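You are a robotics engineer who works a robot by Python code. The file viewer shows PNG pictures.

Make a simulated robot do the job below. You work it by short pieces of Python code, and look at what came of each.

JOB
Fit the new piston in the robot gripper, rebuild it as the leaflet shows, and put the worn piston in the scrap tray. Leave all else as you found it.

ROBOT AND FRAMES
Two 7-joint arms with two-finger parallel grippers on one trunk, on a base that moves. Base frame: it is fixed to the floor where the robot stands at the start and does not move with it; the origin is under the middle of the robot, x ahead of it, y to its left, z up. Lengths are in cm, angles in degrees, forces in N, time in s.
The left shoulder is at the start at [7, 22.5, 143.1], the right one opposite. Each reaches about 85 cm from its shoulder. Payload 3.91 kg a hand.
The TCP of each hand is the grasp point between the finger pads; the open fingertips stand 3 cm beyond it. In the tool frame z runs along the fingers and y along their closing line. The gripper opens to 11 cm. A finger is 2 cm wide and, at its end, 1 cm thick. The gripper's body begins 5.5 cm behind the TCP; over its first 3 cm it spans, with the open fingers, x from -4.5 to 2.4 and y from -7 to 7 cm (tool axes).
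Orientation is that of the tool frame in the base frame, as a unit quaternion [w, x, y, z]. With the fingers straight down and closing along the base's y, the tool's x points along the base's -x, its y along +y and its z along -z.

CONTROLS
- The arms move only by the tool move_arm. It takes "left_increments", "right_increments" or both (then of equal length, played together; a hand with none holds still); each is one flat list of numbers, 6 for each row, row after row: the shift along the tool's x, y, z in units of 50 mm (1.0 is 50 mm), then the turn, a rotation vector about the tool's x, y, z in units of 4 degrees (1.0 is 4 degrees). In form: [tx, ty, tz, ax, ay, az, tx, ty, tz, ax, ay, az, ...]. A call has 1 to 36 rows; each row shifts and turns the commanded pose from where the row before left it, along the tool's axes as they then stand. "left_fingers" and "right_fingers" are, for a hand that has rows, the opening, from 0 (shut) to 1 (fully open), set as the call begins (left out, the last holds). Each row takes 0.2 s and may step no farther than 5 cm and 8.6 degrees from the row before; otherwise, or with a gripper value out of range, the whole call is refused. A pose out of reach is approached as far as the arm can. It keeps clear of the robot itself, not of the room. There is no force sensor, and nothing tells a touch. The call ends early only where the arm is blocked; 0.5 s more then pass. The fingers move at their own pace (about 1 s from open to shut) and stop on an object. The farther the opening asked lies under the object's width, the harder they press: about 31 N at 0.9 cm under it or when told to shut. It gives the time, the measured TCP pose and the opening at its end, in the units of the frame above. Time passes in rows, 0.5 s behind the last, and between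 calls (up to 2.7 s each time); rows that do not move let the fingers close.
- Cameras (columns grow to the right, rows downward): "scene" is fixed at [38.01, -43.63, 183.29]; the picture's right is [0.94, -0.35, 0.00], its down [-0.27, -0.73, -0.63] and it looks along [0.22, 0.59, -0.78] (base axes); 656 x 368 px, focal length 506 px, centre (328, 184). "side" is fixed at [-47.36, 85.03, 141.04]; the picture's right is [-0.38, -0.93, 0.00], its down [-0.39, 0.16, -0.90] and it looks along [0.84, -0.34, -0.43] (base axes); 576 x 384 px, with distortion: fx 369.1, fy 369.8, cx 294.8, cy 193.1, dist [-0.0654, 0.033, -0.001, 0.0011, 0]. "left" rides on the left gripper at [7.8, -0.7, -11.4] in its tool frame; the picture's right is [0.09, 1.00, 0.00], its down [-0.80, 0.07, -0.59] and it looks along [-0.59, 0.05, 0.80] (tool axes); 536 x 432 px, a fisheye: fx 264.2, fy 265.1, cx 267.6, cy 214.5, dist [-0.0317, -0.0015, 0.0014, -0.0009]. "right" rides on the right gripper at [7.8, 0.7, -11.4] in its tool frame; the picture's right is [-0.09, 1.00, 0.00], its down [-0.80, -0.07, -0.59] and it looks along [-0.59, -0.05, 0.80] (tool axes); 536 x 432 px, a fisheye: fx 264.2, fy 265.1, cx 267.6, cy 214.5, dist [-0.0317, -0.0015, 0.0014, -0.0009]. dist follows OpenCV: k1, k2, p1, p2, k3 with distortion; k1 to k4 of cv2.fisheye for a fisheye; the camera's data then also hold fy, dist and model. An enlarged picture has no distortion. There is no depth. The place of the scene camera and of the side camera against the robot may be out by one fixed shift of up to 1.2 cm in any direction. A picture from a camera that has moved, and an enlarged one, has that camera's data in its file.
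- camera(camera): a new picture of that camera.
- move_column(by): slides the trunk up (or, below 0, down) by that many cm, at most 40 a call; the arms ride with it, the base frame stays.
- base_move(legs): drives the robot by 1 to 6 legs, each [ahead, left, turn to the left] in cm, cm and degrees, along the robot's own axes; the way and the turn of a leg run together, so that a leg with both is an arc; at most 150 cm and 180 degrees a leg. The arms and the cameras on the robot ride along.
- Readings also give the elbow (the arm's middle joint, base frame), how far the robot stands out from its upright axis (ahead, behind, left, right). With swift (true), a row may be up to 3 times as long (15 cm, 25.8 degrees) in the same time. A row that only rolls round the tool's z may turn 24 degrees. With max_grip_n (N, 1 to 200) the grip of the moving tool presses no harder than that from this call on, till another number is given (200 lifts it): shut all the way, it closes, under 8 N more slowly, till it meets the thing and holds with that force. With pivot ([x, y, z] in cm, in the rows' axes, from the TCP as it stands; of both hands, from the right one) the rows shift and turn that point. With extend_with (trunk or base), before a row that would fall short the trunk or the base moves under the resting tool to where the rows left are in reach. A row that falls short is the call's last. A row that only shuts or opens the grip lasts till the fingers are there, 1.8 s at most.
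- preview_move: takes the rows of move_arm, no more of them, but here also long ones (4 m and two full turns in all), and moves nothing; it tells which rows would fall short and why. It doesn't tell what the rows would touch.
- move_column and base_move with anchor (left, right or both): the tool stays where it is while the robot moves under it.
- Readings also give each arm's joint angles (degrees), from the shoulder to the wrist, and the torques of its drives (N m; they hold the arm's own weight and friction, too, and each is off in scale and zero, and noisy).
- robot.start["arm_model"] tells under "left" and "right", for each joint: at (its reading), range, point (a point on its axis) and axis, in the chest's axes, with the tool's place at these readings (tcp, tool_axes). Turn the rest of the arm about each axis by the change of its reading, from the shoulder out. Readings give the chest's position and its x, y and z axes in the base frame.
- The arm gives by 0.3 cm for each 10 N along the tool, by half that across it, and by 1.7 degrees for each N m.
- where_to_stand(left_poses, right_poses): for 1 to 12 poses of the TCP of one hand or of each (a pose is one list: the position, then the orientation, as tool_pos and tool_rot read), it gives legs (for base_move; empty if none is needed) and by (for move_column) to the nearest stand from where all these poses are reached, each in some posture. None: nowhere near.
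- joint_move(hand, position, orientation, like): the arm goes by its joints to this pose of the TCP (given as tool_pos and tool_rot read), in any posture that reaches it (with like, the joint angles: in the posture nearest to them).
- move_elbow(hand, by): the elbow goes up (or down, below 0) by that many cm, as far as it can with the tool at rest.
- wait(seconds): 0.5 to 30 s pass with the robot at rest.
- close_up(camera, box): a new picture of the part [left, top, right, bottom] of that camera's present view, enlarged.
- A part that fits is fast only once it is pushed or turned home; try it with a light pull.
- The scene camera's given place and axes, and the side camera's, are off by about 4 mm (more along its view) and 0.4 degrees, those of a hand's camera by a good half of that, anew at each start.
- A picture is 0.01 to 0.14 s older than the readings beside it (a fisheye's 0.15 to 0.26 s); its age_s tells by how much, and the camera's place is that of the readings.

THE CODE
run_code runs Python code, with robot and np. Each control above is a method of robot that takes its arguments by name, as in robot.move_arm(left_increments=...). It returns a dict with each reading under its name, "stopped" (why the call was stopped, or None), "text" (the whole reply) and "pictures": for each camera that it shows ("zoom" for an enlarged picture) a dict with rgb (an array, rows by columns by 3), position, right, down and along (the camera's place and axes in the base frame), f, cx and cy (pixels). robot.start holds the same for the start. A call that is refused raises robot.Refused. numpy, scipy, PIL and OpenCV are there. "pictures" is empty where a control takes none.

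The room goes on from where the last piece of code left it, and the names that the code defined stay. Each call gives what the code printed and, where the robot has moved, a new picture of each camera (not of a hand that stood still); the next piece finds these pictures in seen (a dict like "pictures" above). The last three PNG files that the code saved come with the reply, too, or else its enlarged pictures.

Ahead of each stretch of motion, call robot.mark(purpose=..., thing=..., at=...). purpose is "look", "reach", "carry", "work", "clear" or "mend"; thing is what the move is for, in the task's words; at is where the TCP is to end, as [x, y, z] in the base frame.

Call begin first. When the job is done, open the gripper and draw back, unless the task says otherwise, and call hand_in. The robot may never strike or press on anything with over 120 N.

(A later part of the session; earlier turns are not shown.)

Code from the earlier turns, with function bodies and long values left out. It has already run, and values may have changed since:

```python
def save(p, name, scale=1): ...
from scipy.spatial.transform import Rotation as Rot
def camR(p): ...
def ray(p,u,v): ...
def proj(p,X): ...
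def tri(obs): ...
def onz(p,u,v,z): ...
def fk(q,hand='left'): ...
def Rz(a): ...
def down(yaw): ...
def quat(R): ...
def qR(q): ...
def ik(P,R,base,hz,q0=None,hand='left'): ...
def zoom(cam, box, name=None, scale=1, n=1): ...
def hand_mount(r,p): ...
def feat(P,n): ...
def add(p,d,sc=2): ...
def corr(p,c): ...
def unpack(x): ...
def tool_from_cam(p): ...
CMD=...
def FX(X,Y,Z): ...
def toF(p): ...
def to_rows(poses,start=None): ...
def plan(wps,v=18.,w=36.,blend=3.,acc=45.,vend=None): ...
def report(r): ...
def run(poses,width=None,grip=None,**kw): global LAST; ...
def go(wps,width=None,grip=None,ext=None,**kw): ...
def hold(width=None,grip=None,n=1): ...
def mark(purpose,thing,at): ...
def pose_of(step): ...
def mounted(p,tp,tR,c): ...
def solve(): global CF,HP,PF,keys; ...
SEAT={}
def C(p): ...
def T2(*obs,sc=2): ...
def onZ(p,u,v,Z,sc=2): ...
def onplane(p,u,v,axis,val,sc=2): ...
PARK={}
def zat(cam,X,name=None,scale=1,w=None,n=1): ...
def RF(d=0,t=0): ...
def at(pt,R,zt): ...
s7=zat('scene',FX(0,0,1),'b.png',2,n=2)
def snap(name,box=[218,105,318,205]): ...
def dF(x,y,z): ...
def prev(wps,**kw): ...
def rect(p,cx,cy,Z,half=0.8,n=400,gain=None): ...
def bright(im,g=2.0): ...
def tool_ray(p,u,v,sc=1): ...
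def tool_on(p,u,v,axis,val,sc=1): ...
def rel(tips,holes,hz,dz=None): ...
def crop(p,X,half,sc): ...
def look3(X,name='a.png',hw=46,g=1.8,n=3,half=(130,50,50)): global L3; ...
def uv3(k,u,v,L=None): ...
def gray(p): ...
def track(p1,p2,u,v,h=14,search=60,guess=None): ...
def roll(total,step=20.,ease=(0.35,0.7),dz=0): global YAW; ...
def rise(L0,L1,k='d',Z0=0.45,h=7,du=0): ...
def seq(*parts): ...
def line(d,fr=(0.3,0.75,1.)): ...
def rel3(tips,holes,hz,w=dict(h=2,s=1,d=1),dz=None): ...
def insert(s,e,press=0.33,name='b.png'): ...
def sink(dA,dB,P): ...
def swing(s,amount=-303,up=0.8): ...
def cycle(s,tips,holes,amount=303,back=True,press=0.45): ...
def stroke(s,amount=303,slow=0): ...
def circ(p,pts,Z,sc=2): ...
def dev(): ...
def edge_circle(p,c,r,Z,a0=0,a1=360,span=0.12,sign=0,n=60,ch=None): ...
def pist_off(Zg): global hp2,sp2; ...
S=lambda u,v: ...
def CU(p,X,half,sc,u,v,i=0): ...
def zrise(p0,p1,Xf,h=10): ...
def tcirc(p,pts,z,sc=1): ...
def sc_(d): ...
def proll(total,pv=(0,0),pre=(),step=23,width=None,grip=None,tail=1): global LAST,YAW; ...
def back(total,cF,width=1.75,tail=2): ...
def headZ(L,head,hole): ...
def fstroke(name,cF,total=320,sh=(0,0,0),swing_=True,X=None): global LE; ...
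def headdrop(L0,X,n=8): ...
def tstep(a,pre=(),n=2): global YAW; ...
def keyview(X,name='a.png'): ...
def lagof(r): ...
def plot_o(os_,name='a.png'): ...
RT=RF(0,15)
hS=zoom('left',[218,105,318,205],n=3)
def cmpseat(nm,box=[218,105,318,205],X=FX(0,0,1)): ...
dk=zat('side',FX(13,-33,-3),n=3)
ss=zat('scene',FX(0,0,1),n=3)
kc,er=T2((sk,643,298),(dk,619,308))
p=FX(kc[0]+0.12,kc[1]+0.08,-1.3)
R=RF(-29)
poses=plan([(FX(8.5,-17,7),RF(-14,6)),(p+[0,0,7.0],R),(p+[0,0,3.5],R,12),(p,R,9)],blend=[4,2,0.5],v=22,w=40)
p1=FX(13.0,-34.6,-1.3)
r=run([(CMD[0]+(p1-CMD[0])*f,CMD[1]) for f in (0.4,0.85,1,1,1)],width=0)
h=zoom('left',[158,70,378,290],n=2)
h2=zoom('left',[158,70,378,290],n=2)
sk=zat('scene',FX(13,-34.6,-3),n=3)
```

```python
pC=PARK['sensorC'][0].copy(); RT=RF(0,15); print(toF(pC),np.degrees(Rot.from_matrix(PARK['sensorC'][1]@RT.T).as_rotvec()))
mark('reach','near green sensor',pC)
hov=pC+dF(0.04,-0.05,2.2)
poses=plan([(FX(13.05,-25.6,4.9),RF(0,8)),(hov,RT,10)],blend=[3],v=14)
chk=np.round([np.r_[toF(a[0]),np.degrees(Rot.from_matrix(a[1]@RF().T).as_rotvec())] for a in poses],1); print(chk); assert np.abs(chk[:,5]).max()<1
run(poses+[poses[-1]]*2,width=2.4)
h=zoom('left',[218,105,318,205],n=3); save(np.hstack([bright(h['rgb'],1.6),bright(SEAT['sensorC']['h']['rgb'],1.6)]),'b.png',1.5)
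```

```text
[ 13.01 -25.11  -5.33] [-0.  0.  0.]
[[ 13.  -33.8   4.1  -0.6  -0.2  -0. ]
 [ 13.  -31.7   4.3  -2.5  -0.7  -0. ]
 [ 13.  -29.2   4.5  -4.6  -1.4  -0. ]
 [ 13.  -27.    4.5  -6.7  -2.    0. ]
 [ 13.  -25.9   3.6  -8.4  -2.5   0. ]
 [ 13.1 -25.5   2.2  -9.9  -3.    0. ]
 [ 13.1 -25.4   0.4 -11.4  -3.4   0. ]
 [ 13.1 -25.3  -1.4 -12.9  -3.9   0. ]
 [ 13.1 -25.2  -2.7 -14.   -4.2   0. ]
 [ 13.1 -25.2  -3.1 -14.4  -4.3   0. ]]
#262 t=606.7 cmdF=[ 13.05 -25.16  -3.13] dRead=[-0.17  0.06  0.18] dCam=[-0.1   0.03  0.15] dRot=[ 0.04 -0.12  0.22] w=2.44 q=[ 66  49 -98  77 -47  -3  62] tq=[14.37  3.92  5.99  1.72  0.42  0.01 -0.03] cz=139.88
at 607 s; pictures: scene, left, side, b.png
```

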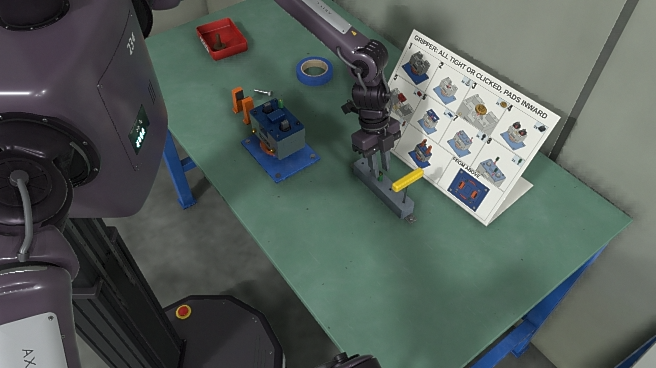

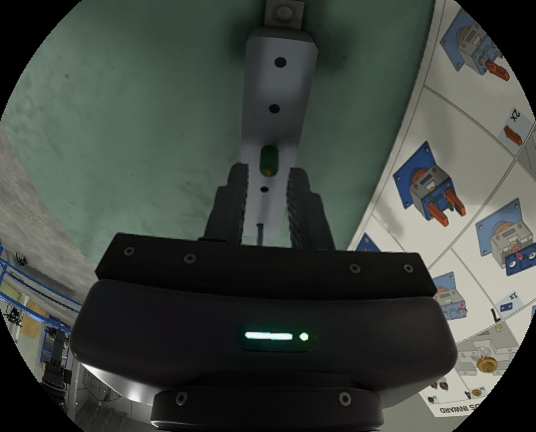

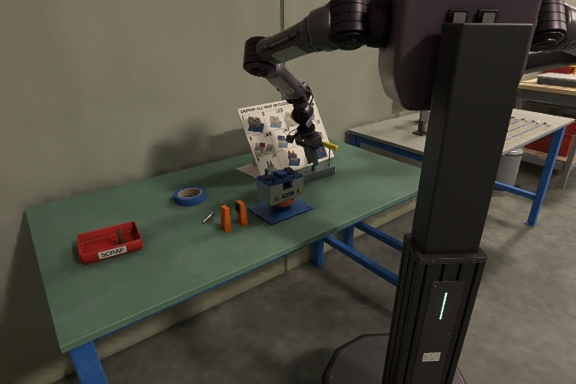

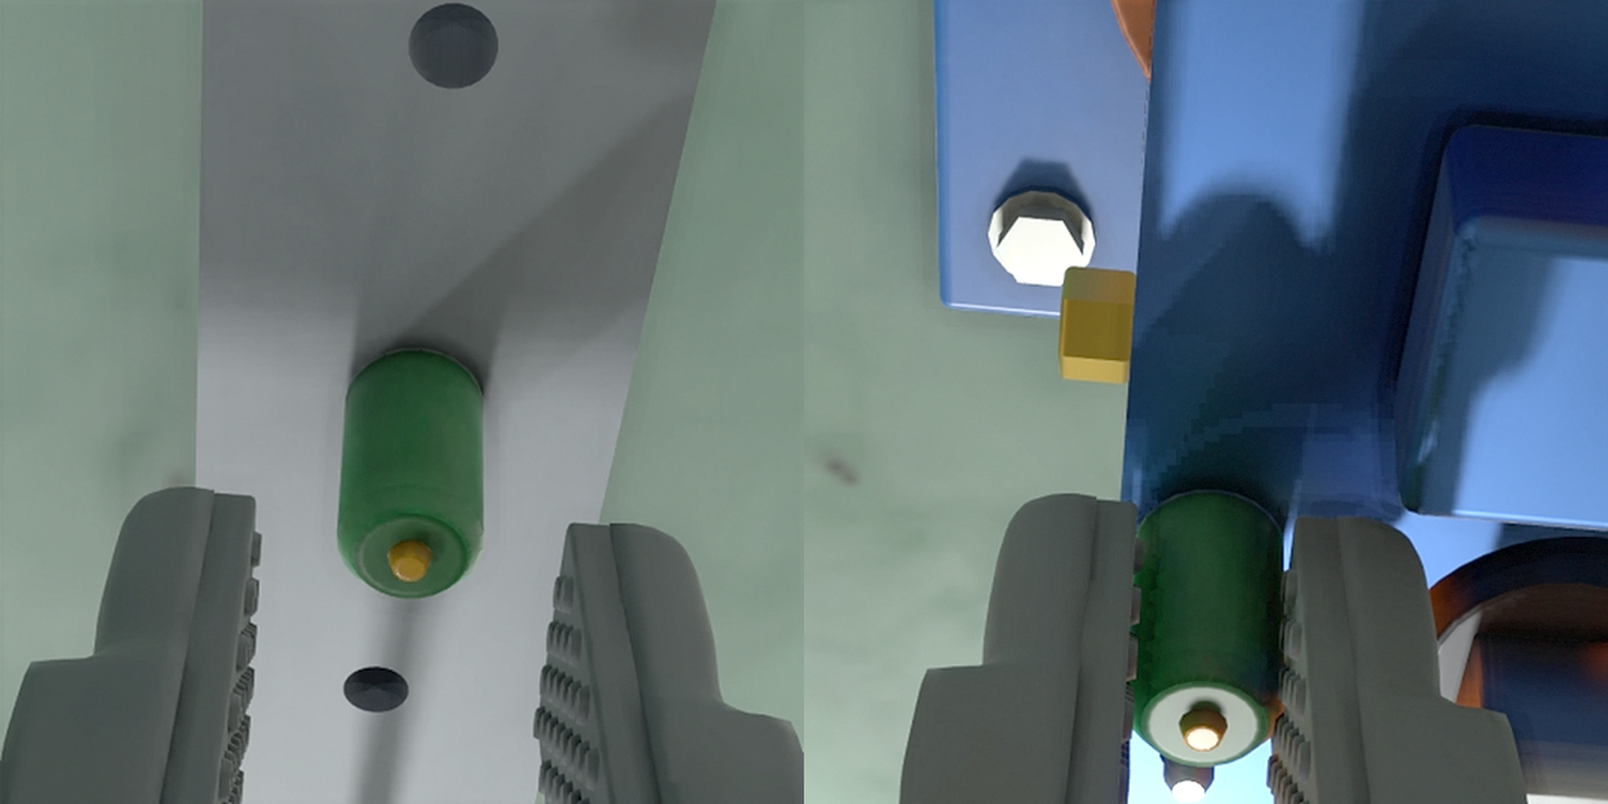

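```python
p=FX(13.09,-25.36,-5.3)
mark('reach','near green sensor',p)
go([(p,RT)],v=8)
r=hold(0,n=2); assert 1.05<r['left_grip_width']<1.3
hS2=zoom('left',[218,105,318,205],n=3); save(np.hstack([bright(hS2['rgb'],1.6),bright(hS['rgb'],1.6)]),'b.png',1.5)
tgt=FX(-3.15,-2.44,5.85)
mark('carry','near green sensor',FX(-3.15,-2.44,3.4))
poses=plan([(p+[0,0,2.7],RT,8),(p+[0,0,7.5],RT),(FX(4,-12.5,8.8),RT),(tgt+[0,0,2.8],RT),(tgt,RT,8)],blend=[0,3.5,4,1.3],v=22)
print(np.round([toF(a[0]) for a in poses],1))
run(poses+[poses[-1]]*2)
im=look3(FX(-3.3,-2.9,0.4),half=(150,40,40),g=2.4); save(im,'a.png',1.4)
```

```text
#263 t=607.6 cmdF=[ 13.09 -25.36  -5.3 ] dRead=[-0.14  0.04  0.12] dCam=[0.01 0.06 0.11] dRot=[ 0.12 -0.1   0.24] w=2.44 q=[ 64  46 -98  73 -45  -2  60] tq=[14.57  3.76  6.48  2.11  0.57 -0.02 -0.02] cz=139.88 
#264 t=608.6 cmdF=[ 13.09 -25.36  -5.3 ] dRead=[-0.2  -0.01  0.25] dCam=[-0.1  -0.12  0.23] dRot=[0.13 0.01 0.24] w=1.15 q=[ 64  46 -98  73 -45  -2  60] tq=[14.55  3.8   6.68  1.09  0.48 -0.04 -0.04] cz=139.88 
[[ 13.1 -25.4  -4.4]
 [ 13.1 -25.4  -2.9]
 [ 13.1 -25.4  -0.8]
 [ 12.5 -24.5   2.4]
 [ 10.3 -21.5   4.2]
 [  8.  -18.2   5.9]
 [  5.7 -15.    7.5]
 [  3.4 -11.6   8.6]
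 [  0.9  -8.2   8.7]
 [ -1.2  -5.2   8.7]
 [ -2.6  -3.2   8.6]
 [ -3.1  -2.5   7.8]
 [ -3.1  -2.4   6.4]
 [ -3.1  -2.4   5.8]]
#265 t=612.0 cmdF=[-3.15 -2.44  5.85] dRead=[-0.22  0.03  0.15] dCam=[-0.2  -0.03  0.06] dRot=[ 0.03 -0.02  0.18] w=1.15 q=[  65  105 -106  130  -41  -10   51] tq=[1.05 5.06 4.98 2.61 0.4  0.05 0.02] cz=140.04
at 612 s; pictures: scene, left, side, b.png, a.png
```

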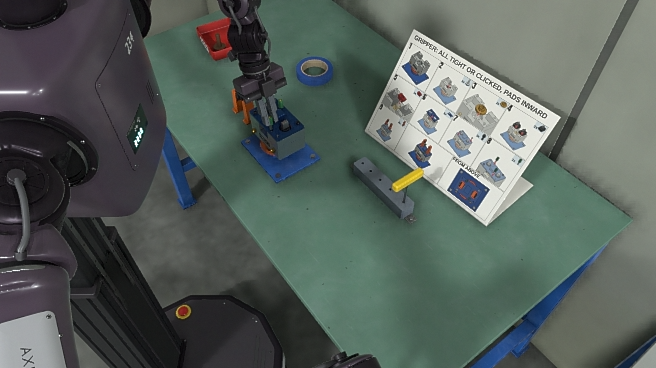

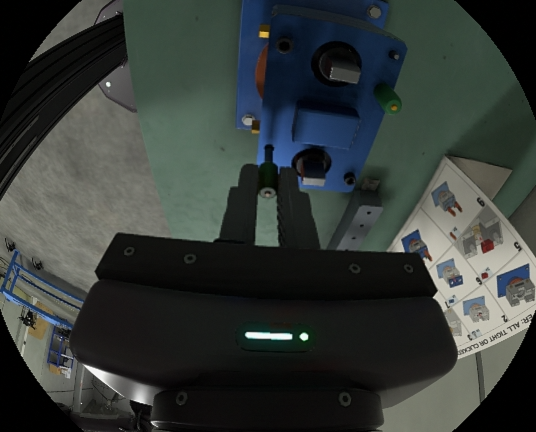

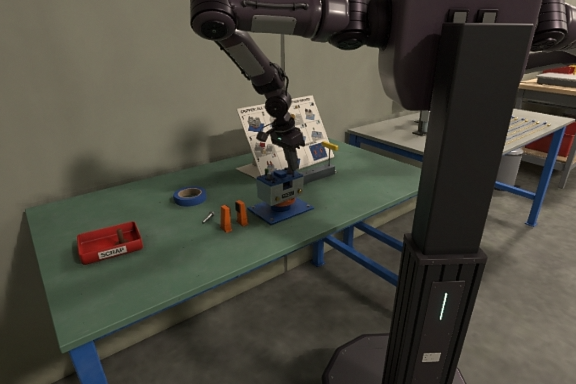

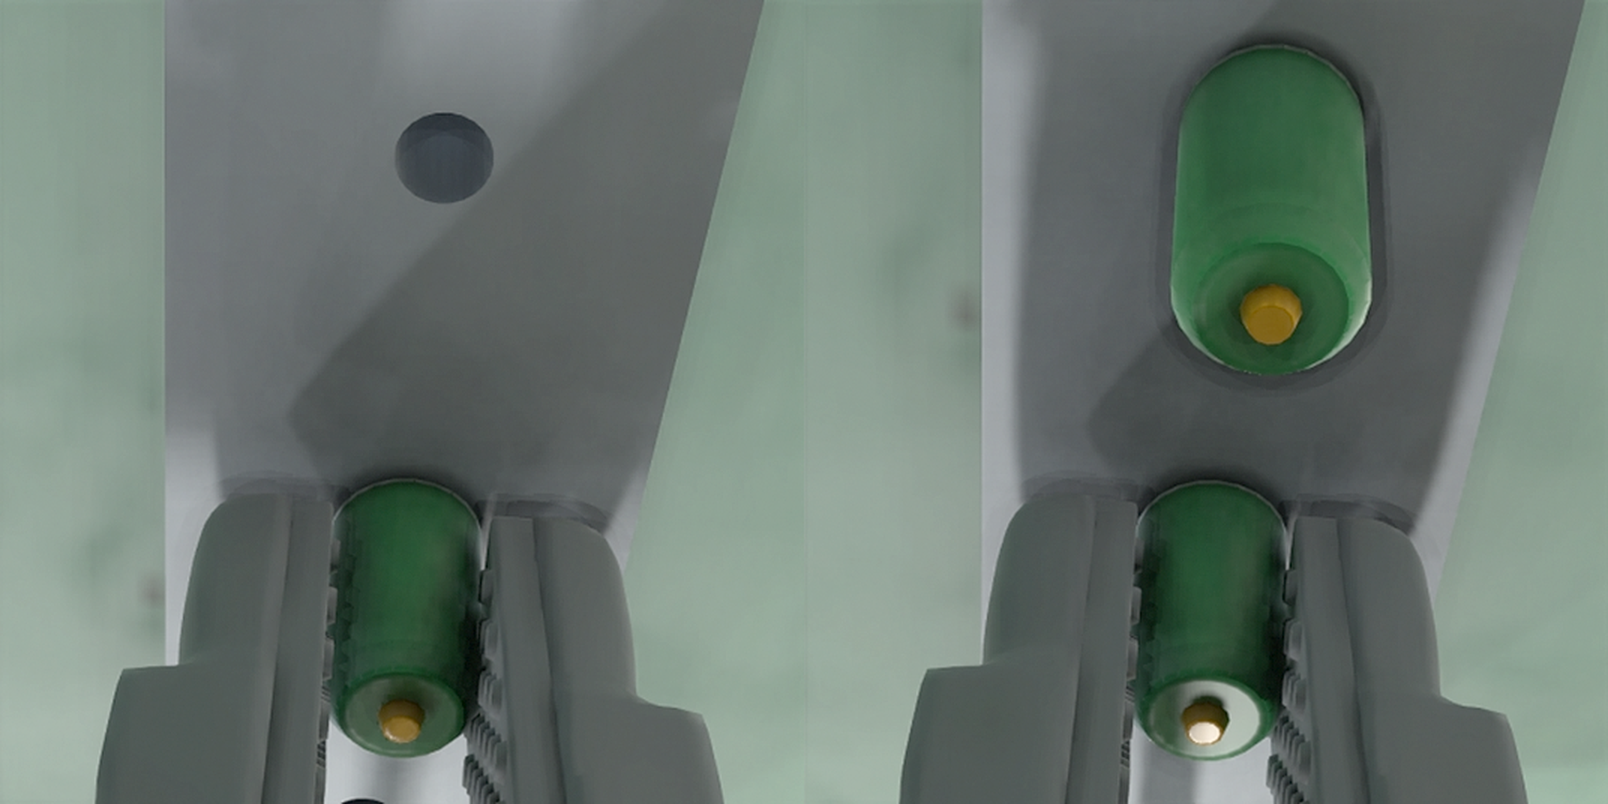

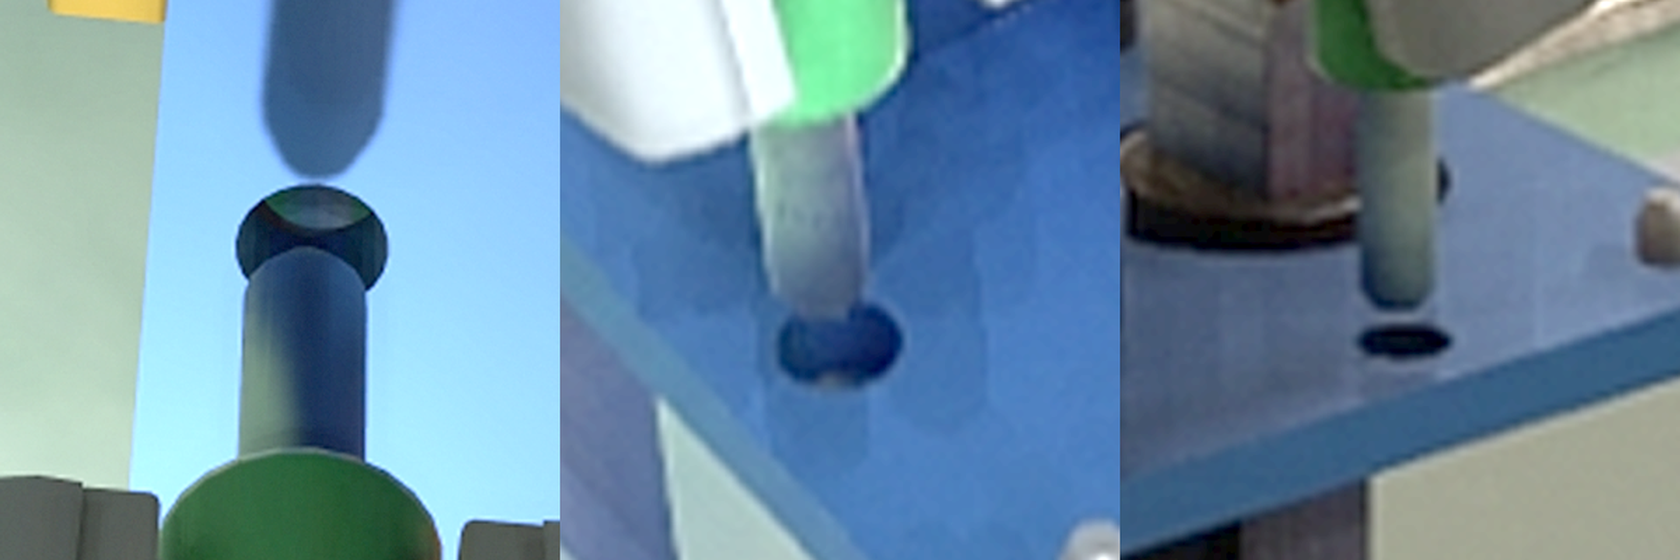

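```python
e=rel3(sc_(dict(h=(306,274),s=(824,303),d=(1396,301))),sc_(dict(h=(312,243),s=(840,343),d=(1405,341))),-0.05); print(e)
e=e[0]; assert np.abs(e[:2]).max()<0.2
xC,yC=toF(CMD[0])[:2]-e[:2]*[1,0.6]; print(xC,yC)
mark('work','near green sensor',FX(xC,yC,2.65))
run([(FX(xC,yC,z),RT) for z in (5.72,5.5,5.25,4.95,4.6,4.3)]); dv=dev(); print(dv); assert dv[2]<0.36
run([(FX(xC,yC,z),RT) for z in (4.05,3.7,3.35,3.05,2.85,2.65,2.65,2.65)])
c6=cmpseat('sensorC',X=FX(-3.3,-2.9,1))
print('LED vs untouched',zrise(s7,c6['s'],(-3.3,-2.9,2.1),h=6),'vs gripped',zrise(SEAT['sensorC']['s'],c6['s'],(-3.3,-2.9,2.1),h=6))
save(np.hstack([bright(crop(q,FX(-3.3,-2.9,1),50,4),1.8) for q in (s7,c6['s'])]),'c.png',1.5)
```

```text
(array([-0.03,  0.07,  0.34]), array([ 0.  ,  0.  , -0.  ,  0.02,  0.02,  0.02, -0.03, -0.02, -0.02]))
-3.124287455528203 -2.48101064161519
#266 t=613.5 cmdF=[-3.12 -2.48  4.3 ] dRead=[-0.17  0.03  0.2 ] dCam=[-0.1  -0.14  0.06] dRot=[ 0.08 -0.05  0.2 ] w=1.15 q=[  64  103 -107  128  -38  -11   50] tq=[1.14 5.66 4.66 2.83 0.53 0.12 0.05] cz=140.04 
[-0.14 -0.05  0.13]
#267 t=615.2 cmdF=[-3.12 -2.48  2.65] dRead=[-0.1   0.05  1.03] dCam=[-0.15  0.02  0.93] dRot=[-0.04 -0.29  0.15] w=1.15 q=[  63  102 -108  126  -36  -11   50] tq=[-1.66  3.52  0.63  0.61  0.01 -0.35  0.01] cz=139.99 
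LED vs untouched (array([ 0.01, -0.  , -0.02]), 0.95) vs gripped (array([ 0.01, -0.  , -0.  ]), 1.0)
at 615 s; pictures: scene, left, side, a.png, b.png, c.png
```

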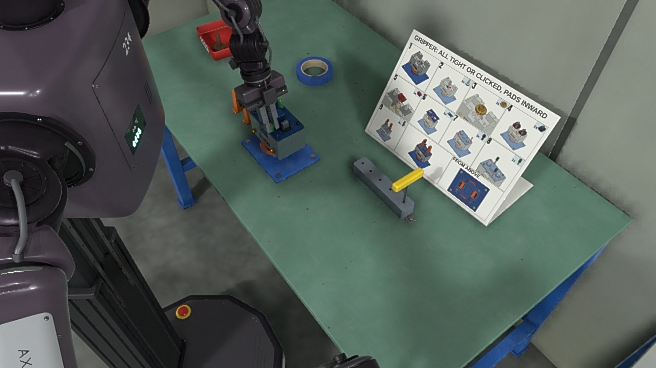

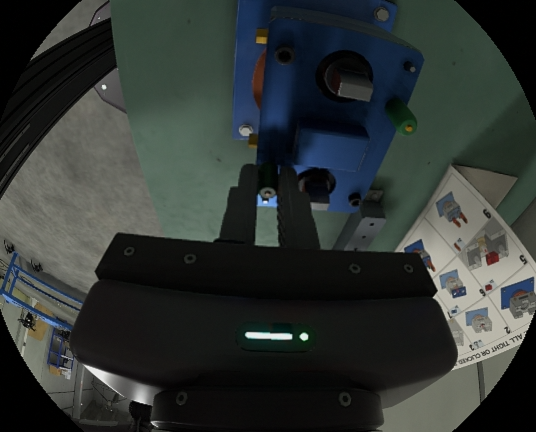

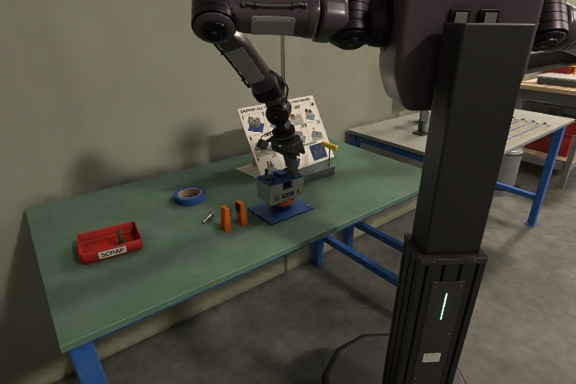

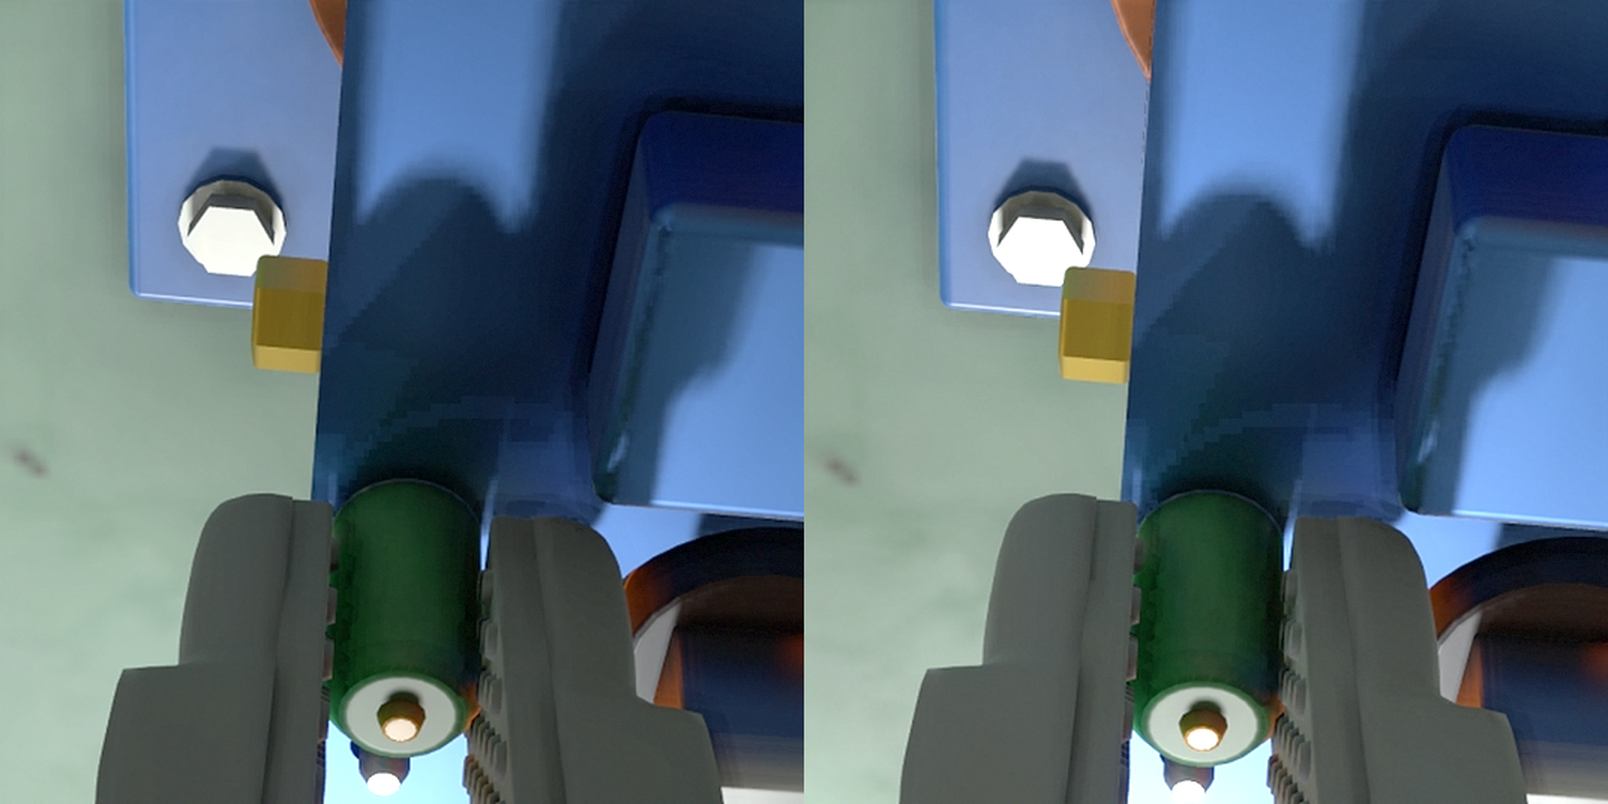

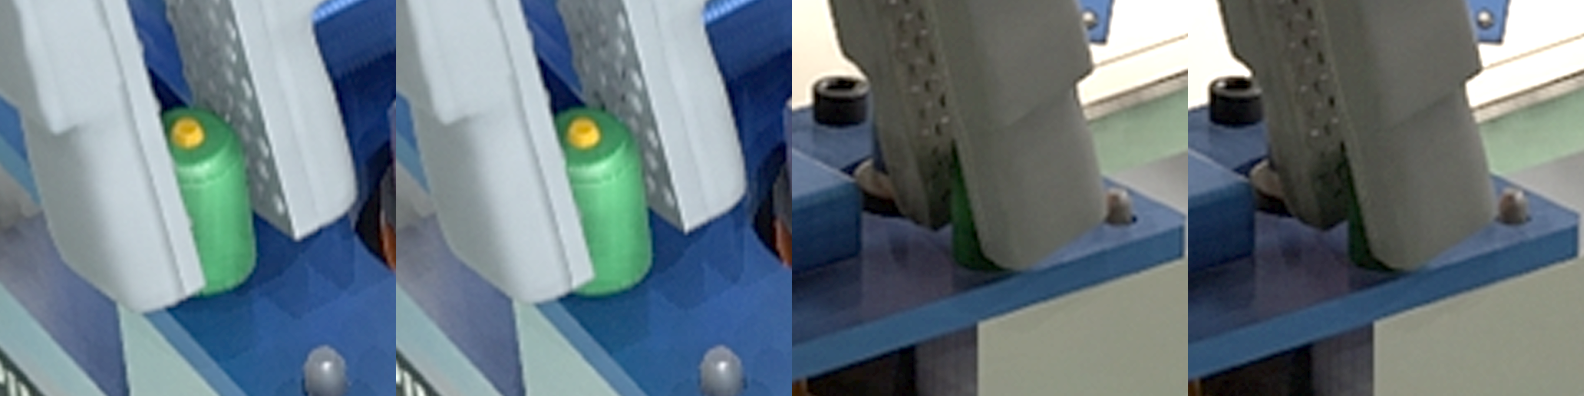

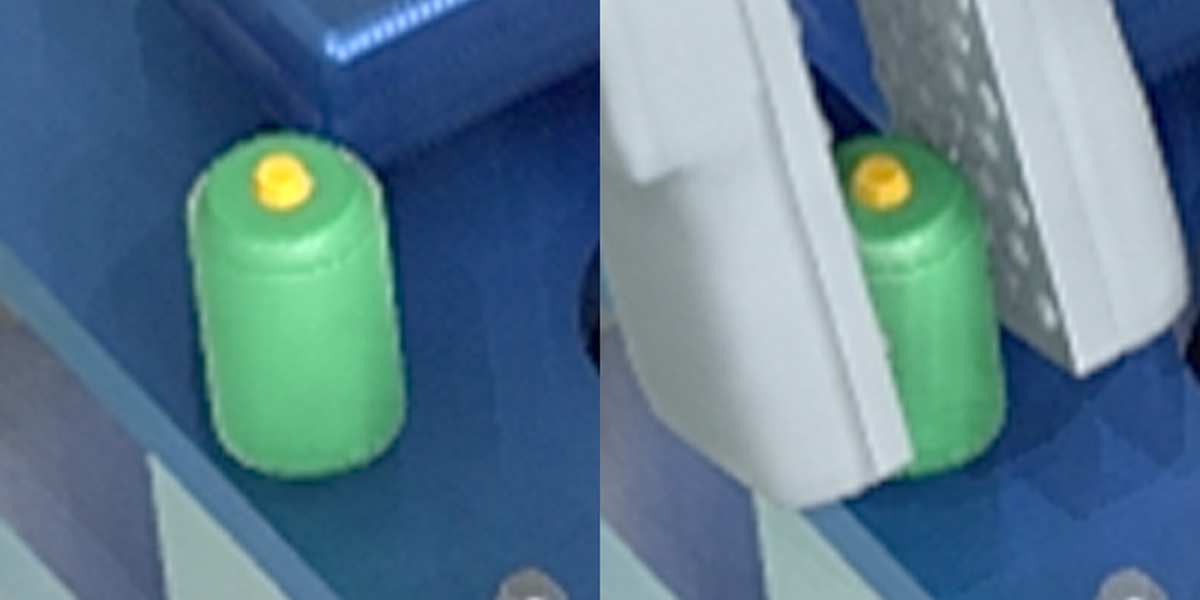

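```python
mark('work','near green sensor',FX(xC,yC,3.66))
run([(FX(xC,yC,z),RT) for z in (2.95,3.25,3.48,3.6,3.66,3.66,3.66)])
c7=cmpseat('sensorC',X=FX(-3.3,-2.9,1))
print('LED rise',zrise(c6['s'],c7['s'],(-3.3,-2.9,2.1),h=6))
print('finger rise',zrise(c6['d'],c7['d'],(-4.6,-2.9,2.8),h=14))
```

```text
#268 t=616.7 cmdF=[-3.12 -2.48  3.66] dRead=[-0.09  0.04  0.03] dCam=[-0.19 -0.05 -0.08] dRot=[0.16 0.04 0.11] w=1.15 q=[  63  102 -108  127  -36  -11   50] tq=[3.49 5.64 6.61 2.91 1.32 0.   0.05] cz=140.04 
LED rise (array([ 0.03, -0.  , -0.01]), 0.96)
finger rise (array([0.  , 0.01, 0.02]), 0.98)
at 617 s; pictures: scene, side, a.png, b.png
```

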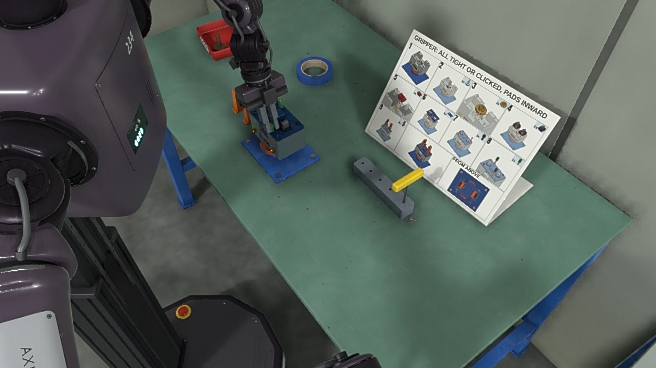

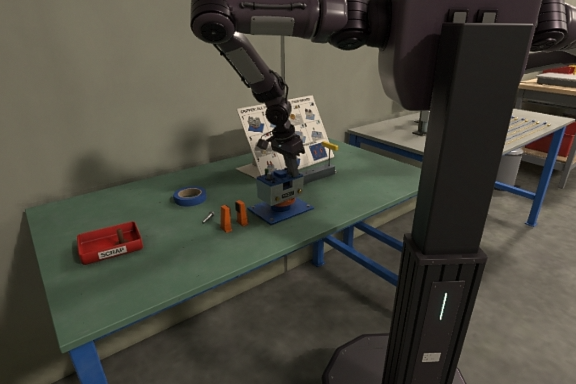

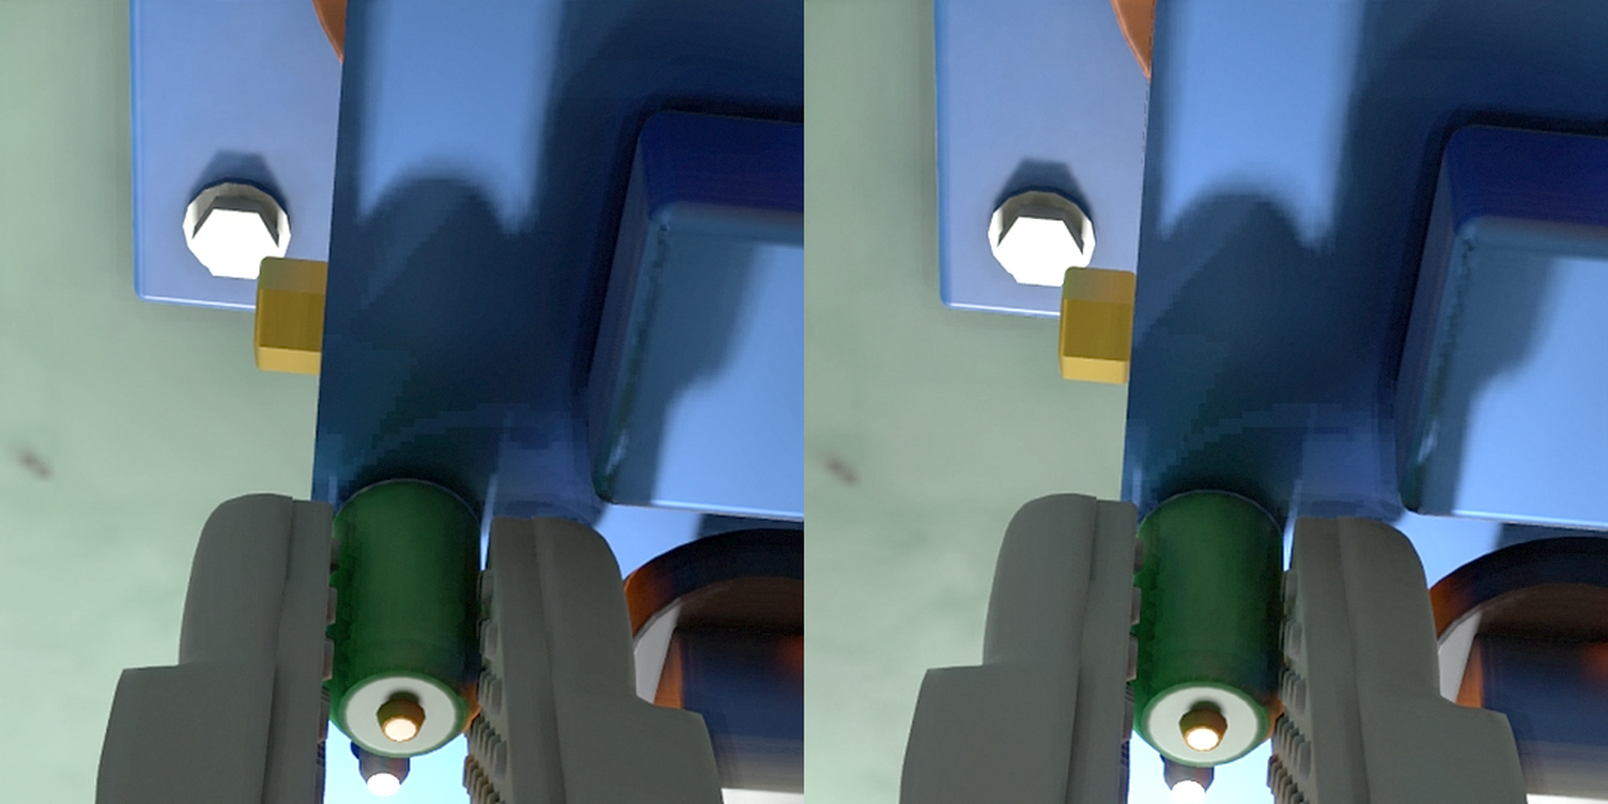

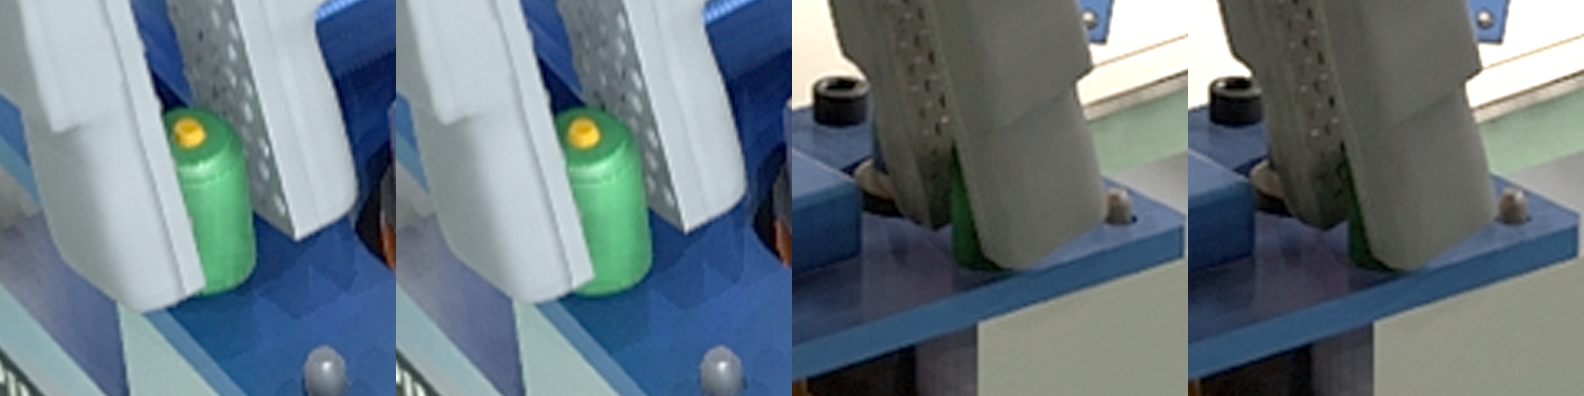

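```python
mark('clear','near green sensor',CMD[0]+[0,0,3.6])
hold(2.2,n=1)
go([(CMD[0]+dF(0,0.3,3.5),RT)],v=14)
pF,RFi=PARK['fingerR']; print(toF(pF),np.degrees(Rot.from_matrix(RFi@RF().T).as_rotvec()))
mark('reach','right orange finger',pF)
poses=plan([(FX(-0.3,13.5,7),RF(0,3)),(pF+dF(0.05,0,8.5),RF()),(pF+dF(0.05,0,5.0),RF(),10)],blend=[4,1.5],v=20)
chk=np.round([np.r_[toF(a[0]),np.degrees(Rot.from_matrix(a[1]@RF().T).as_rotvec())] for a in poses],1); print(chk); assert np.abs(chk[:,5]).max()<1
run(poses+[poses[-1]]*2,width=4.6)
h=zoom('left',[188,100,348,260],n=3); rF=SEAT['fingerR']; print(rF['h']['f'],rF['h']['cy'],h['f'],h['cy'])
save(np.hstack([bright(h['rgb'],1.3),bright(rF['h']['rgb'],1.3)]),'a.png',1.5)
ss=zat('scene',FX(0,0,1),n=3); print('LEDs vs untouched',zrise(s7,ss,(3.3,2.9,2.1),h=6),zrise(s7,ss,(-3.3,-2.9,2.1),h=6))
save(bright(ss['rgb'],1.6),'b.png',2); sS=ss; dS=zat('side',FX(0,0,0),n=3); save(bright(dS['rgb'],1.6),'c.png',2)
```

```text
#269 t=617.7 cmdF=[-3.12 -2.48  3.66] dRead=[-0.14 -0.05  0.25] dCam=[-0.14 -0.1   0.14] dRot=[0.12 0.07 0.15] w=2.18 q=[  63  102 -108  127  -37  -11   50] tq=[ 0.94  6.1   4.62  3.36  0.43  0.09 -0.03] cz=140.05 
#270 t=618.8 cmdF=[-3.12 -2.18  7.16] dRead=[-0.18 -0.04  0.17] dCam=[0.04 0.01 0.13] dRot=[0.27 0.14 0.15] w=2.18 q=[  64  107 -102  131  -44   -9   52] tq=[1.15 5.9  5.18 2.27 0.32 0.13 0.06] cz=140.05 
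[ 0.   15.   -6.45] [0. 0. 0.]
[[ -3.   -1.4   7.2 -13.8  -4.1   0. ]
 [ -2.5   1.    7.1 -12.   -3.6   0. ]
 [ -1.9   4.7   7.1  -9.3  -2.8   0. ]
 [ -1.2   8.4   7.1  -6.6  -2.    0. ]
 [ -0.6  12.1   6.9  -3.8  -1.1   0. ]
 [ -0.2  14.1   4.9  -1.6  -0.5  -0. ]
 [  0.   14.8   2.4  -0.2  -0.1  -0. ]
 [  0.1  15.    0.5   0.    0.    0. ]
 [  0.1  15.   -1.    0.    0.    0. ]
 [  0.1  15.   -1.5   0.    0.    0. ]]
#271 t=622.0 cmdF=[ 0.05 15.   -1.45] dRead=[-0.22  0.08  0.18] dCam=[-0.33 -0.    0.16] dRot=[-0.21 -0.04  0.04] w=4.55 q=[  58  106 -113  109  -35   -7   34] tq=[-0.21  8.08  3.97  1.11 -0.02 -0.2   0.03] cz=139.94 
692.0 360.9 792.8 387.8
LEDs vs untouched (array([ 0.01,  0.  , -0.  ]), 0.99) (array([ 0.01, -0.  , -0.  ]), 1.0)
at 622 s; pictures: scene, left, side, a.png, b.png, c.png
```

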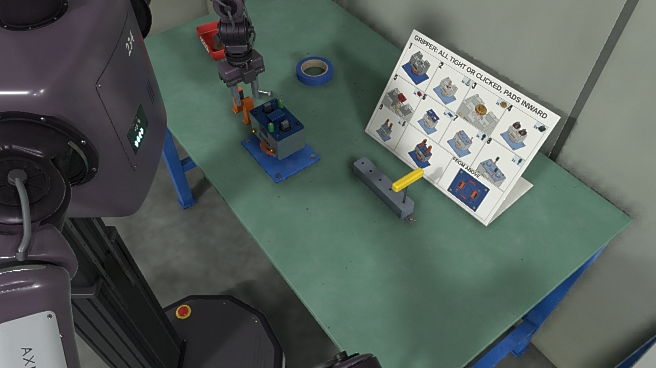

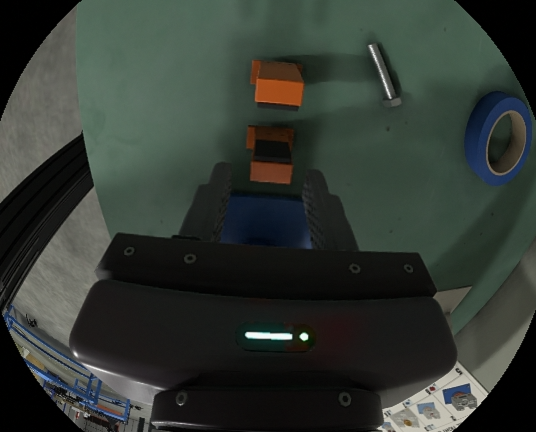

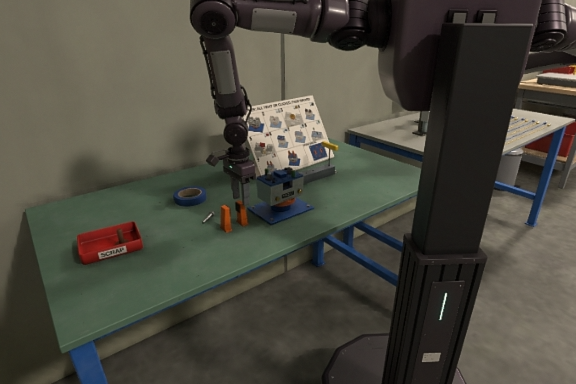

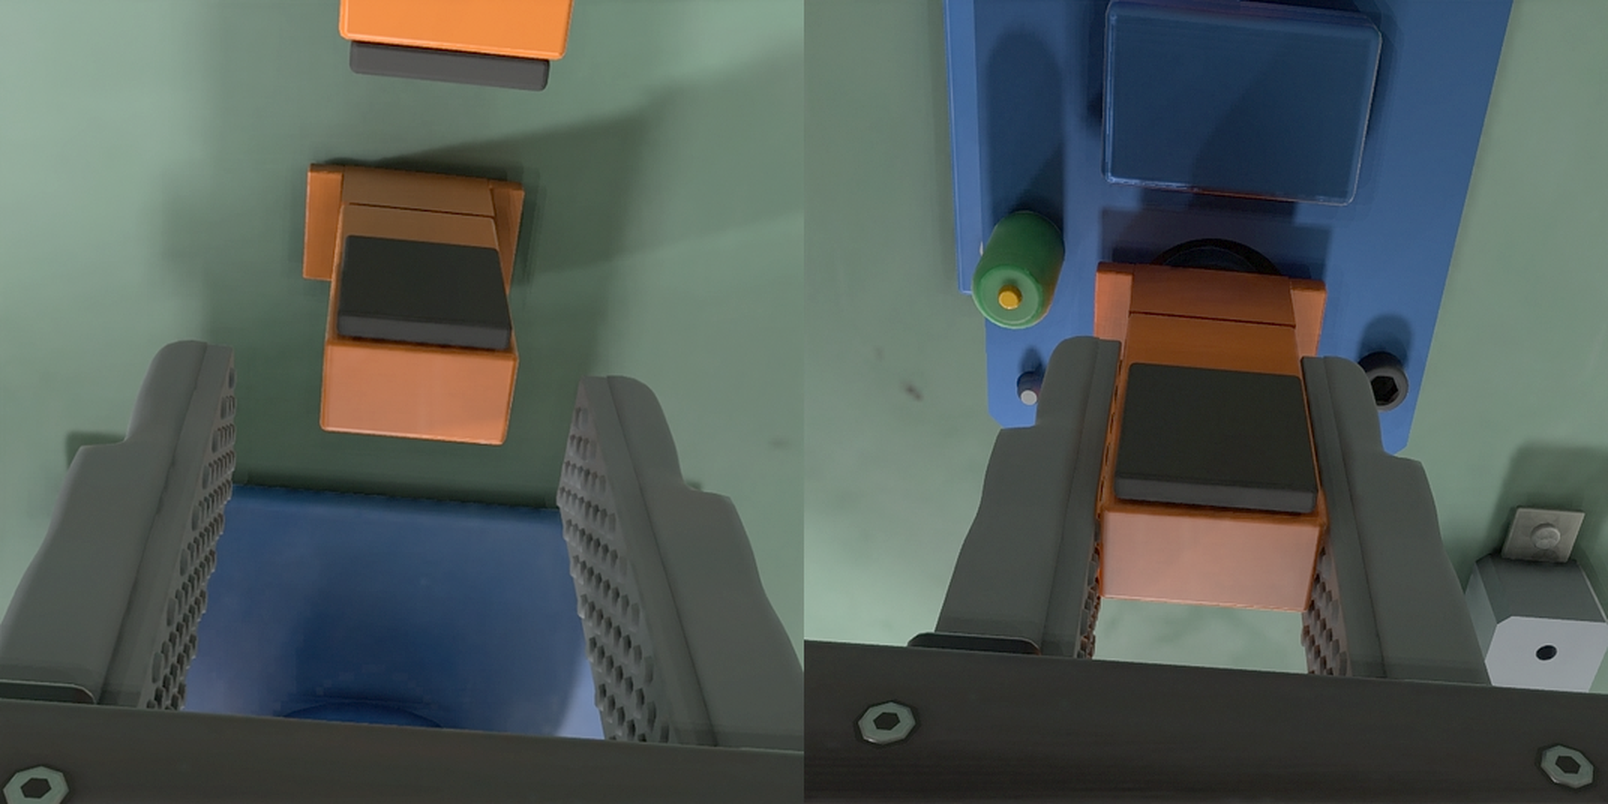

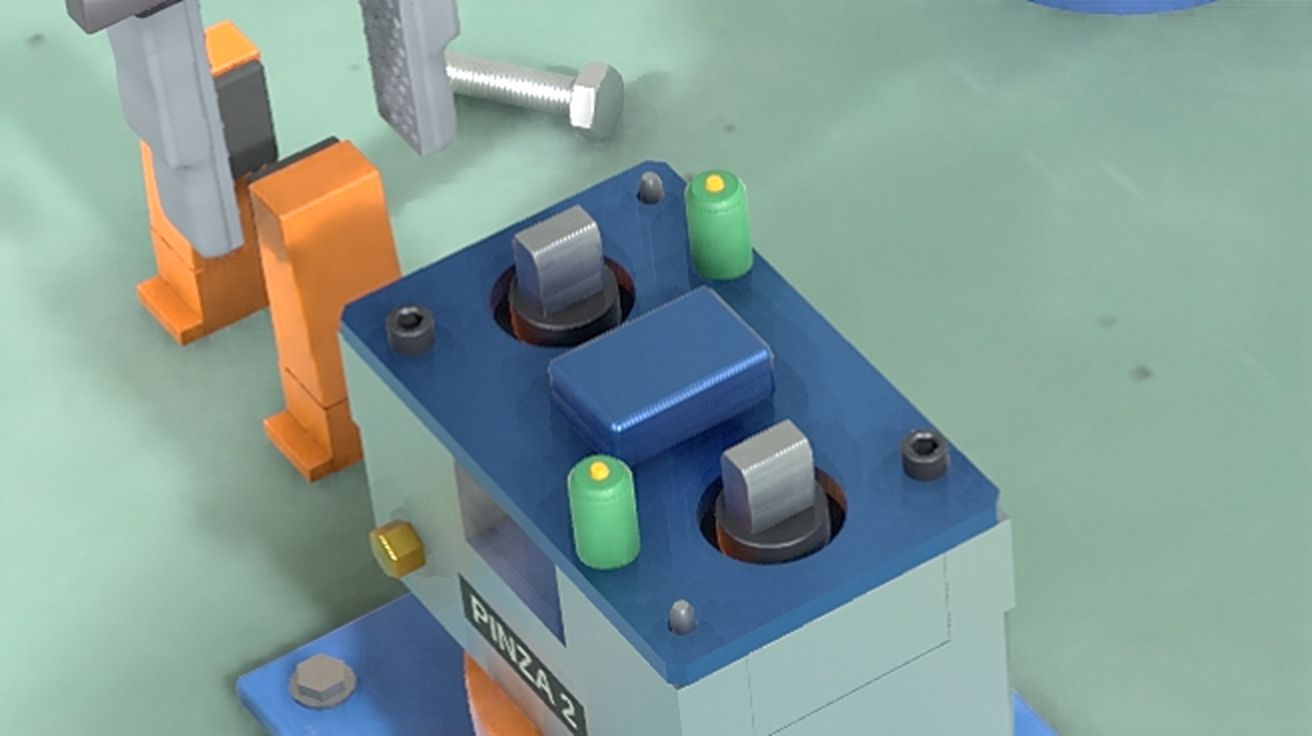

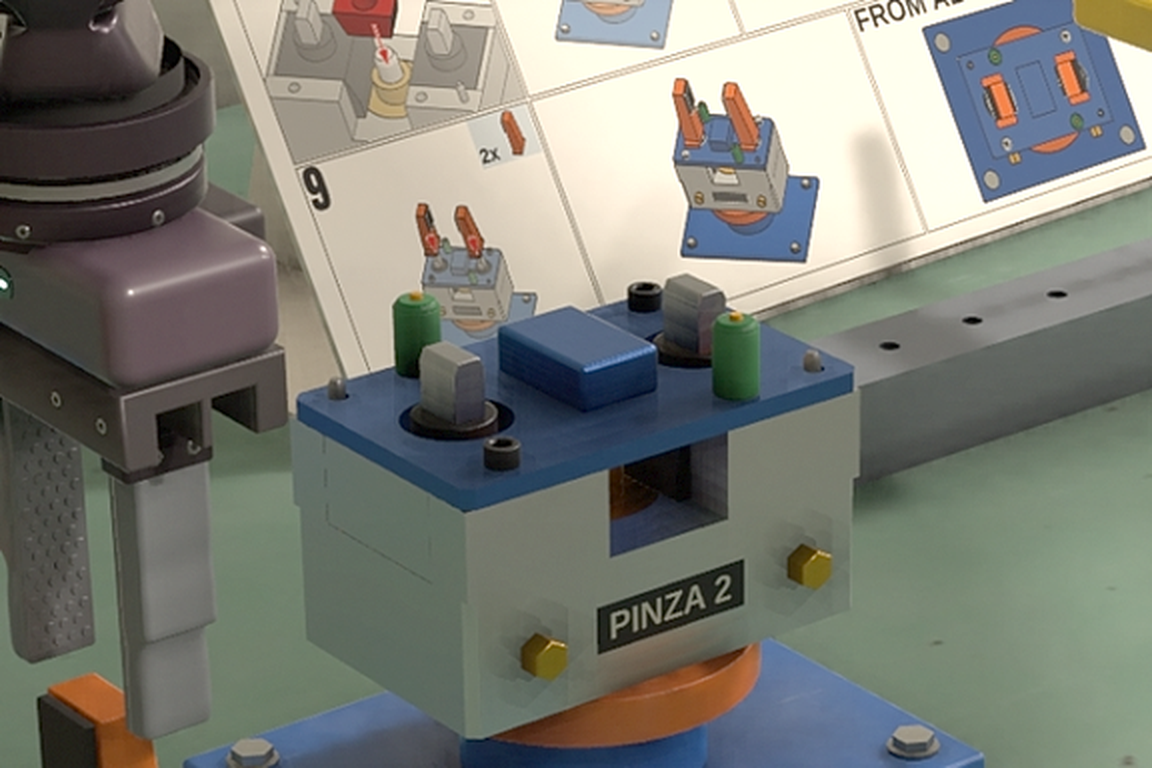

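```python
Q=np.array([tool_on(h,u,v,2,3.64,1.5) for u,v in [(327,338),(517,352),(504,445),(321,430)]]); print(Q,Q.mean(0))
Qr=np.array([tool_on(rF['h'],u-804,v,2,-1.45,1.5) for u,v in [(1099,501),(1326,516),(1308,610),(1101,596)]]); print(Qr,Qr.mean(0))
dy=Q.mean(0)[1]-Qr.mean(0)[1]; assert abs(dy)<0.4
p=pF+dF(0.05+dy,0,0); print(toF(p))
mark('reach','right orange finger',p)
go([(p+[0,0,3.5],RF()),(p,RF())],v=9,blend=0.5)
r=hold(0,n=2); assert 2.45<r['left_grip_width']<2.8
tgt=FX(0.15,-4.05,8.05)
mark('carry','right orange finger',FX(0.15,-4.05,5.9))
poses=plan([(p+[0,0,3],RF(),10),(FX(0.2,14.6,10.6),RF()),(tgt+[0,0,2.5],RF()),(tgt,RF(),7)],blend=[0,5,1.3],v=20)
print(np.round([toF(a[0]) for a in poses],1))
run(poses+[poses[-1]]*2)
h=zoom('left',[178,90,358,270],n=3); print(h['f'],h['cy'])
s=zat('scene',FX(0,-2,2),n=3); d=zat('side',FX(0,-2,2),n=3)
save(np.hstack([bright(h['rgb'],1.5),bright(rF['h']['rgb'],1.5)]),'a.png',1.5)
save(bright(s['rgb'],1.6),'b.png',2); save(bright(d['rgb'],1.6),'c.png',2)
```

```text
[[ 0.87 -1.13  3.64]
 [ 0.9   1.54  3.64]
 [-0.59  1.57  3.64]
 [-0.59 -1.13  3.64]] [0.15 0.21 3.64]
[[ 0.98 -1.36 -1.45]
 [ 1.01  1.37 -1.45]
 [-0.47  1.38 -1.45]
 [-0.49 -1.29 -1.45]] [ 0.26  0.02 -1.45]
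[ 0.24 15.   -6.45]
#272 t=623.4 cmdF=[ 0.24 15.   -6.45] dRead=[-0.25  0.06  0.15] dCam=[-0.23  0.18  0.15] dRot=[-0.29 -0.16  0.09] w=4.55 q=[  55   96 -119  101  -26   -6   36] tq=[ 0.77  9.38  2.92  0.95  0.11 -0.18 -0.04] cz=139.94 
#273 t=624.4 cmdF=[ 0.24 15.   -6.45] dRead=[-0.19  0.07  0.15] dCam=[-0.25  0.11  0.21] dRot=[-0.16  0.08  0.14] w=2.63 q=[  55   96 -118  101  -26   -6   37] tq=[ 1.45  8.6   3.26  1.18  0.09 -0.13 -0.01] cz=139.94 
[[ 0.2 15.  -5.6]
 [ 0.2 15.  -3.6]
 [ 0.2 14.9 -1. ]
 [ 0.2 14.8  2.9]
 [ 0.2 14.6  6.7]
 [ 0.2 13.3  9.4]
 [ 0.2 10.5 10.5]
 [ 0.2  6.6 10.6]
 [ 0.2  2.7 10.6]
 [ 0.2 -0.8 10.6]
 [ 0.2 -3.2 10.5]
 [ 0.2 -4.   9.8]
 [ 0.2 -4.   8.6]
 [ 0.2 -4.   8. ]]
#274 t=627.7 cmdF=[ 0.15 -4.05  8.05] dRead=[-0.34 -0.13  0.23] dCam=[-0.23 -0.08  0.18] dRot=[-0.03  0.15  0.12] w=2.63 q=[ 64  90 -89 126 -69 -15  70] tq=[ 5.29  5.91  6.44  2.42 -0.02 -0.05 -0.02] cz=139.9 
687.0 376.2
at 628 s; pictures: scene, left, side, a.png, b.png, c.png
```

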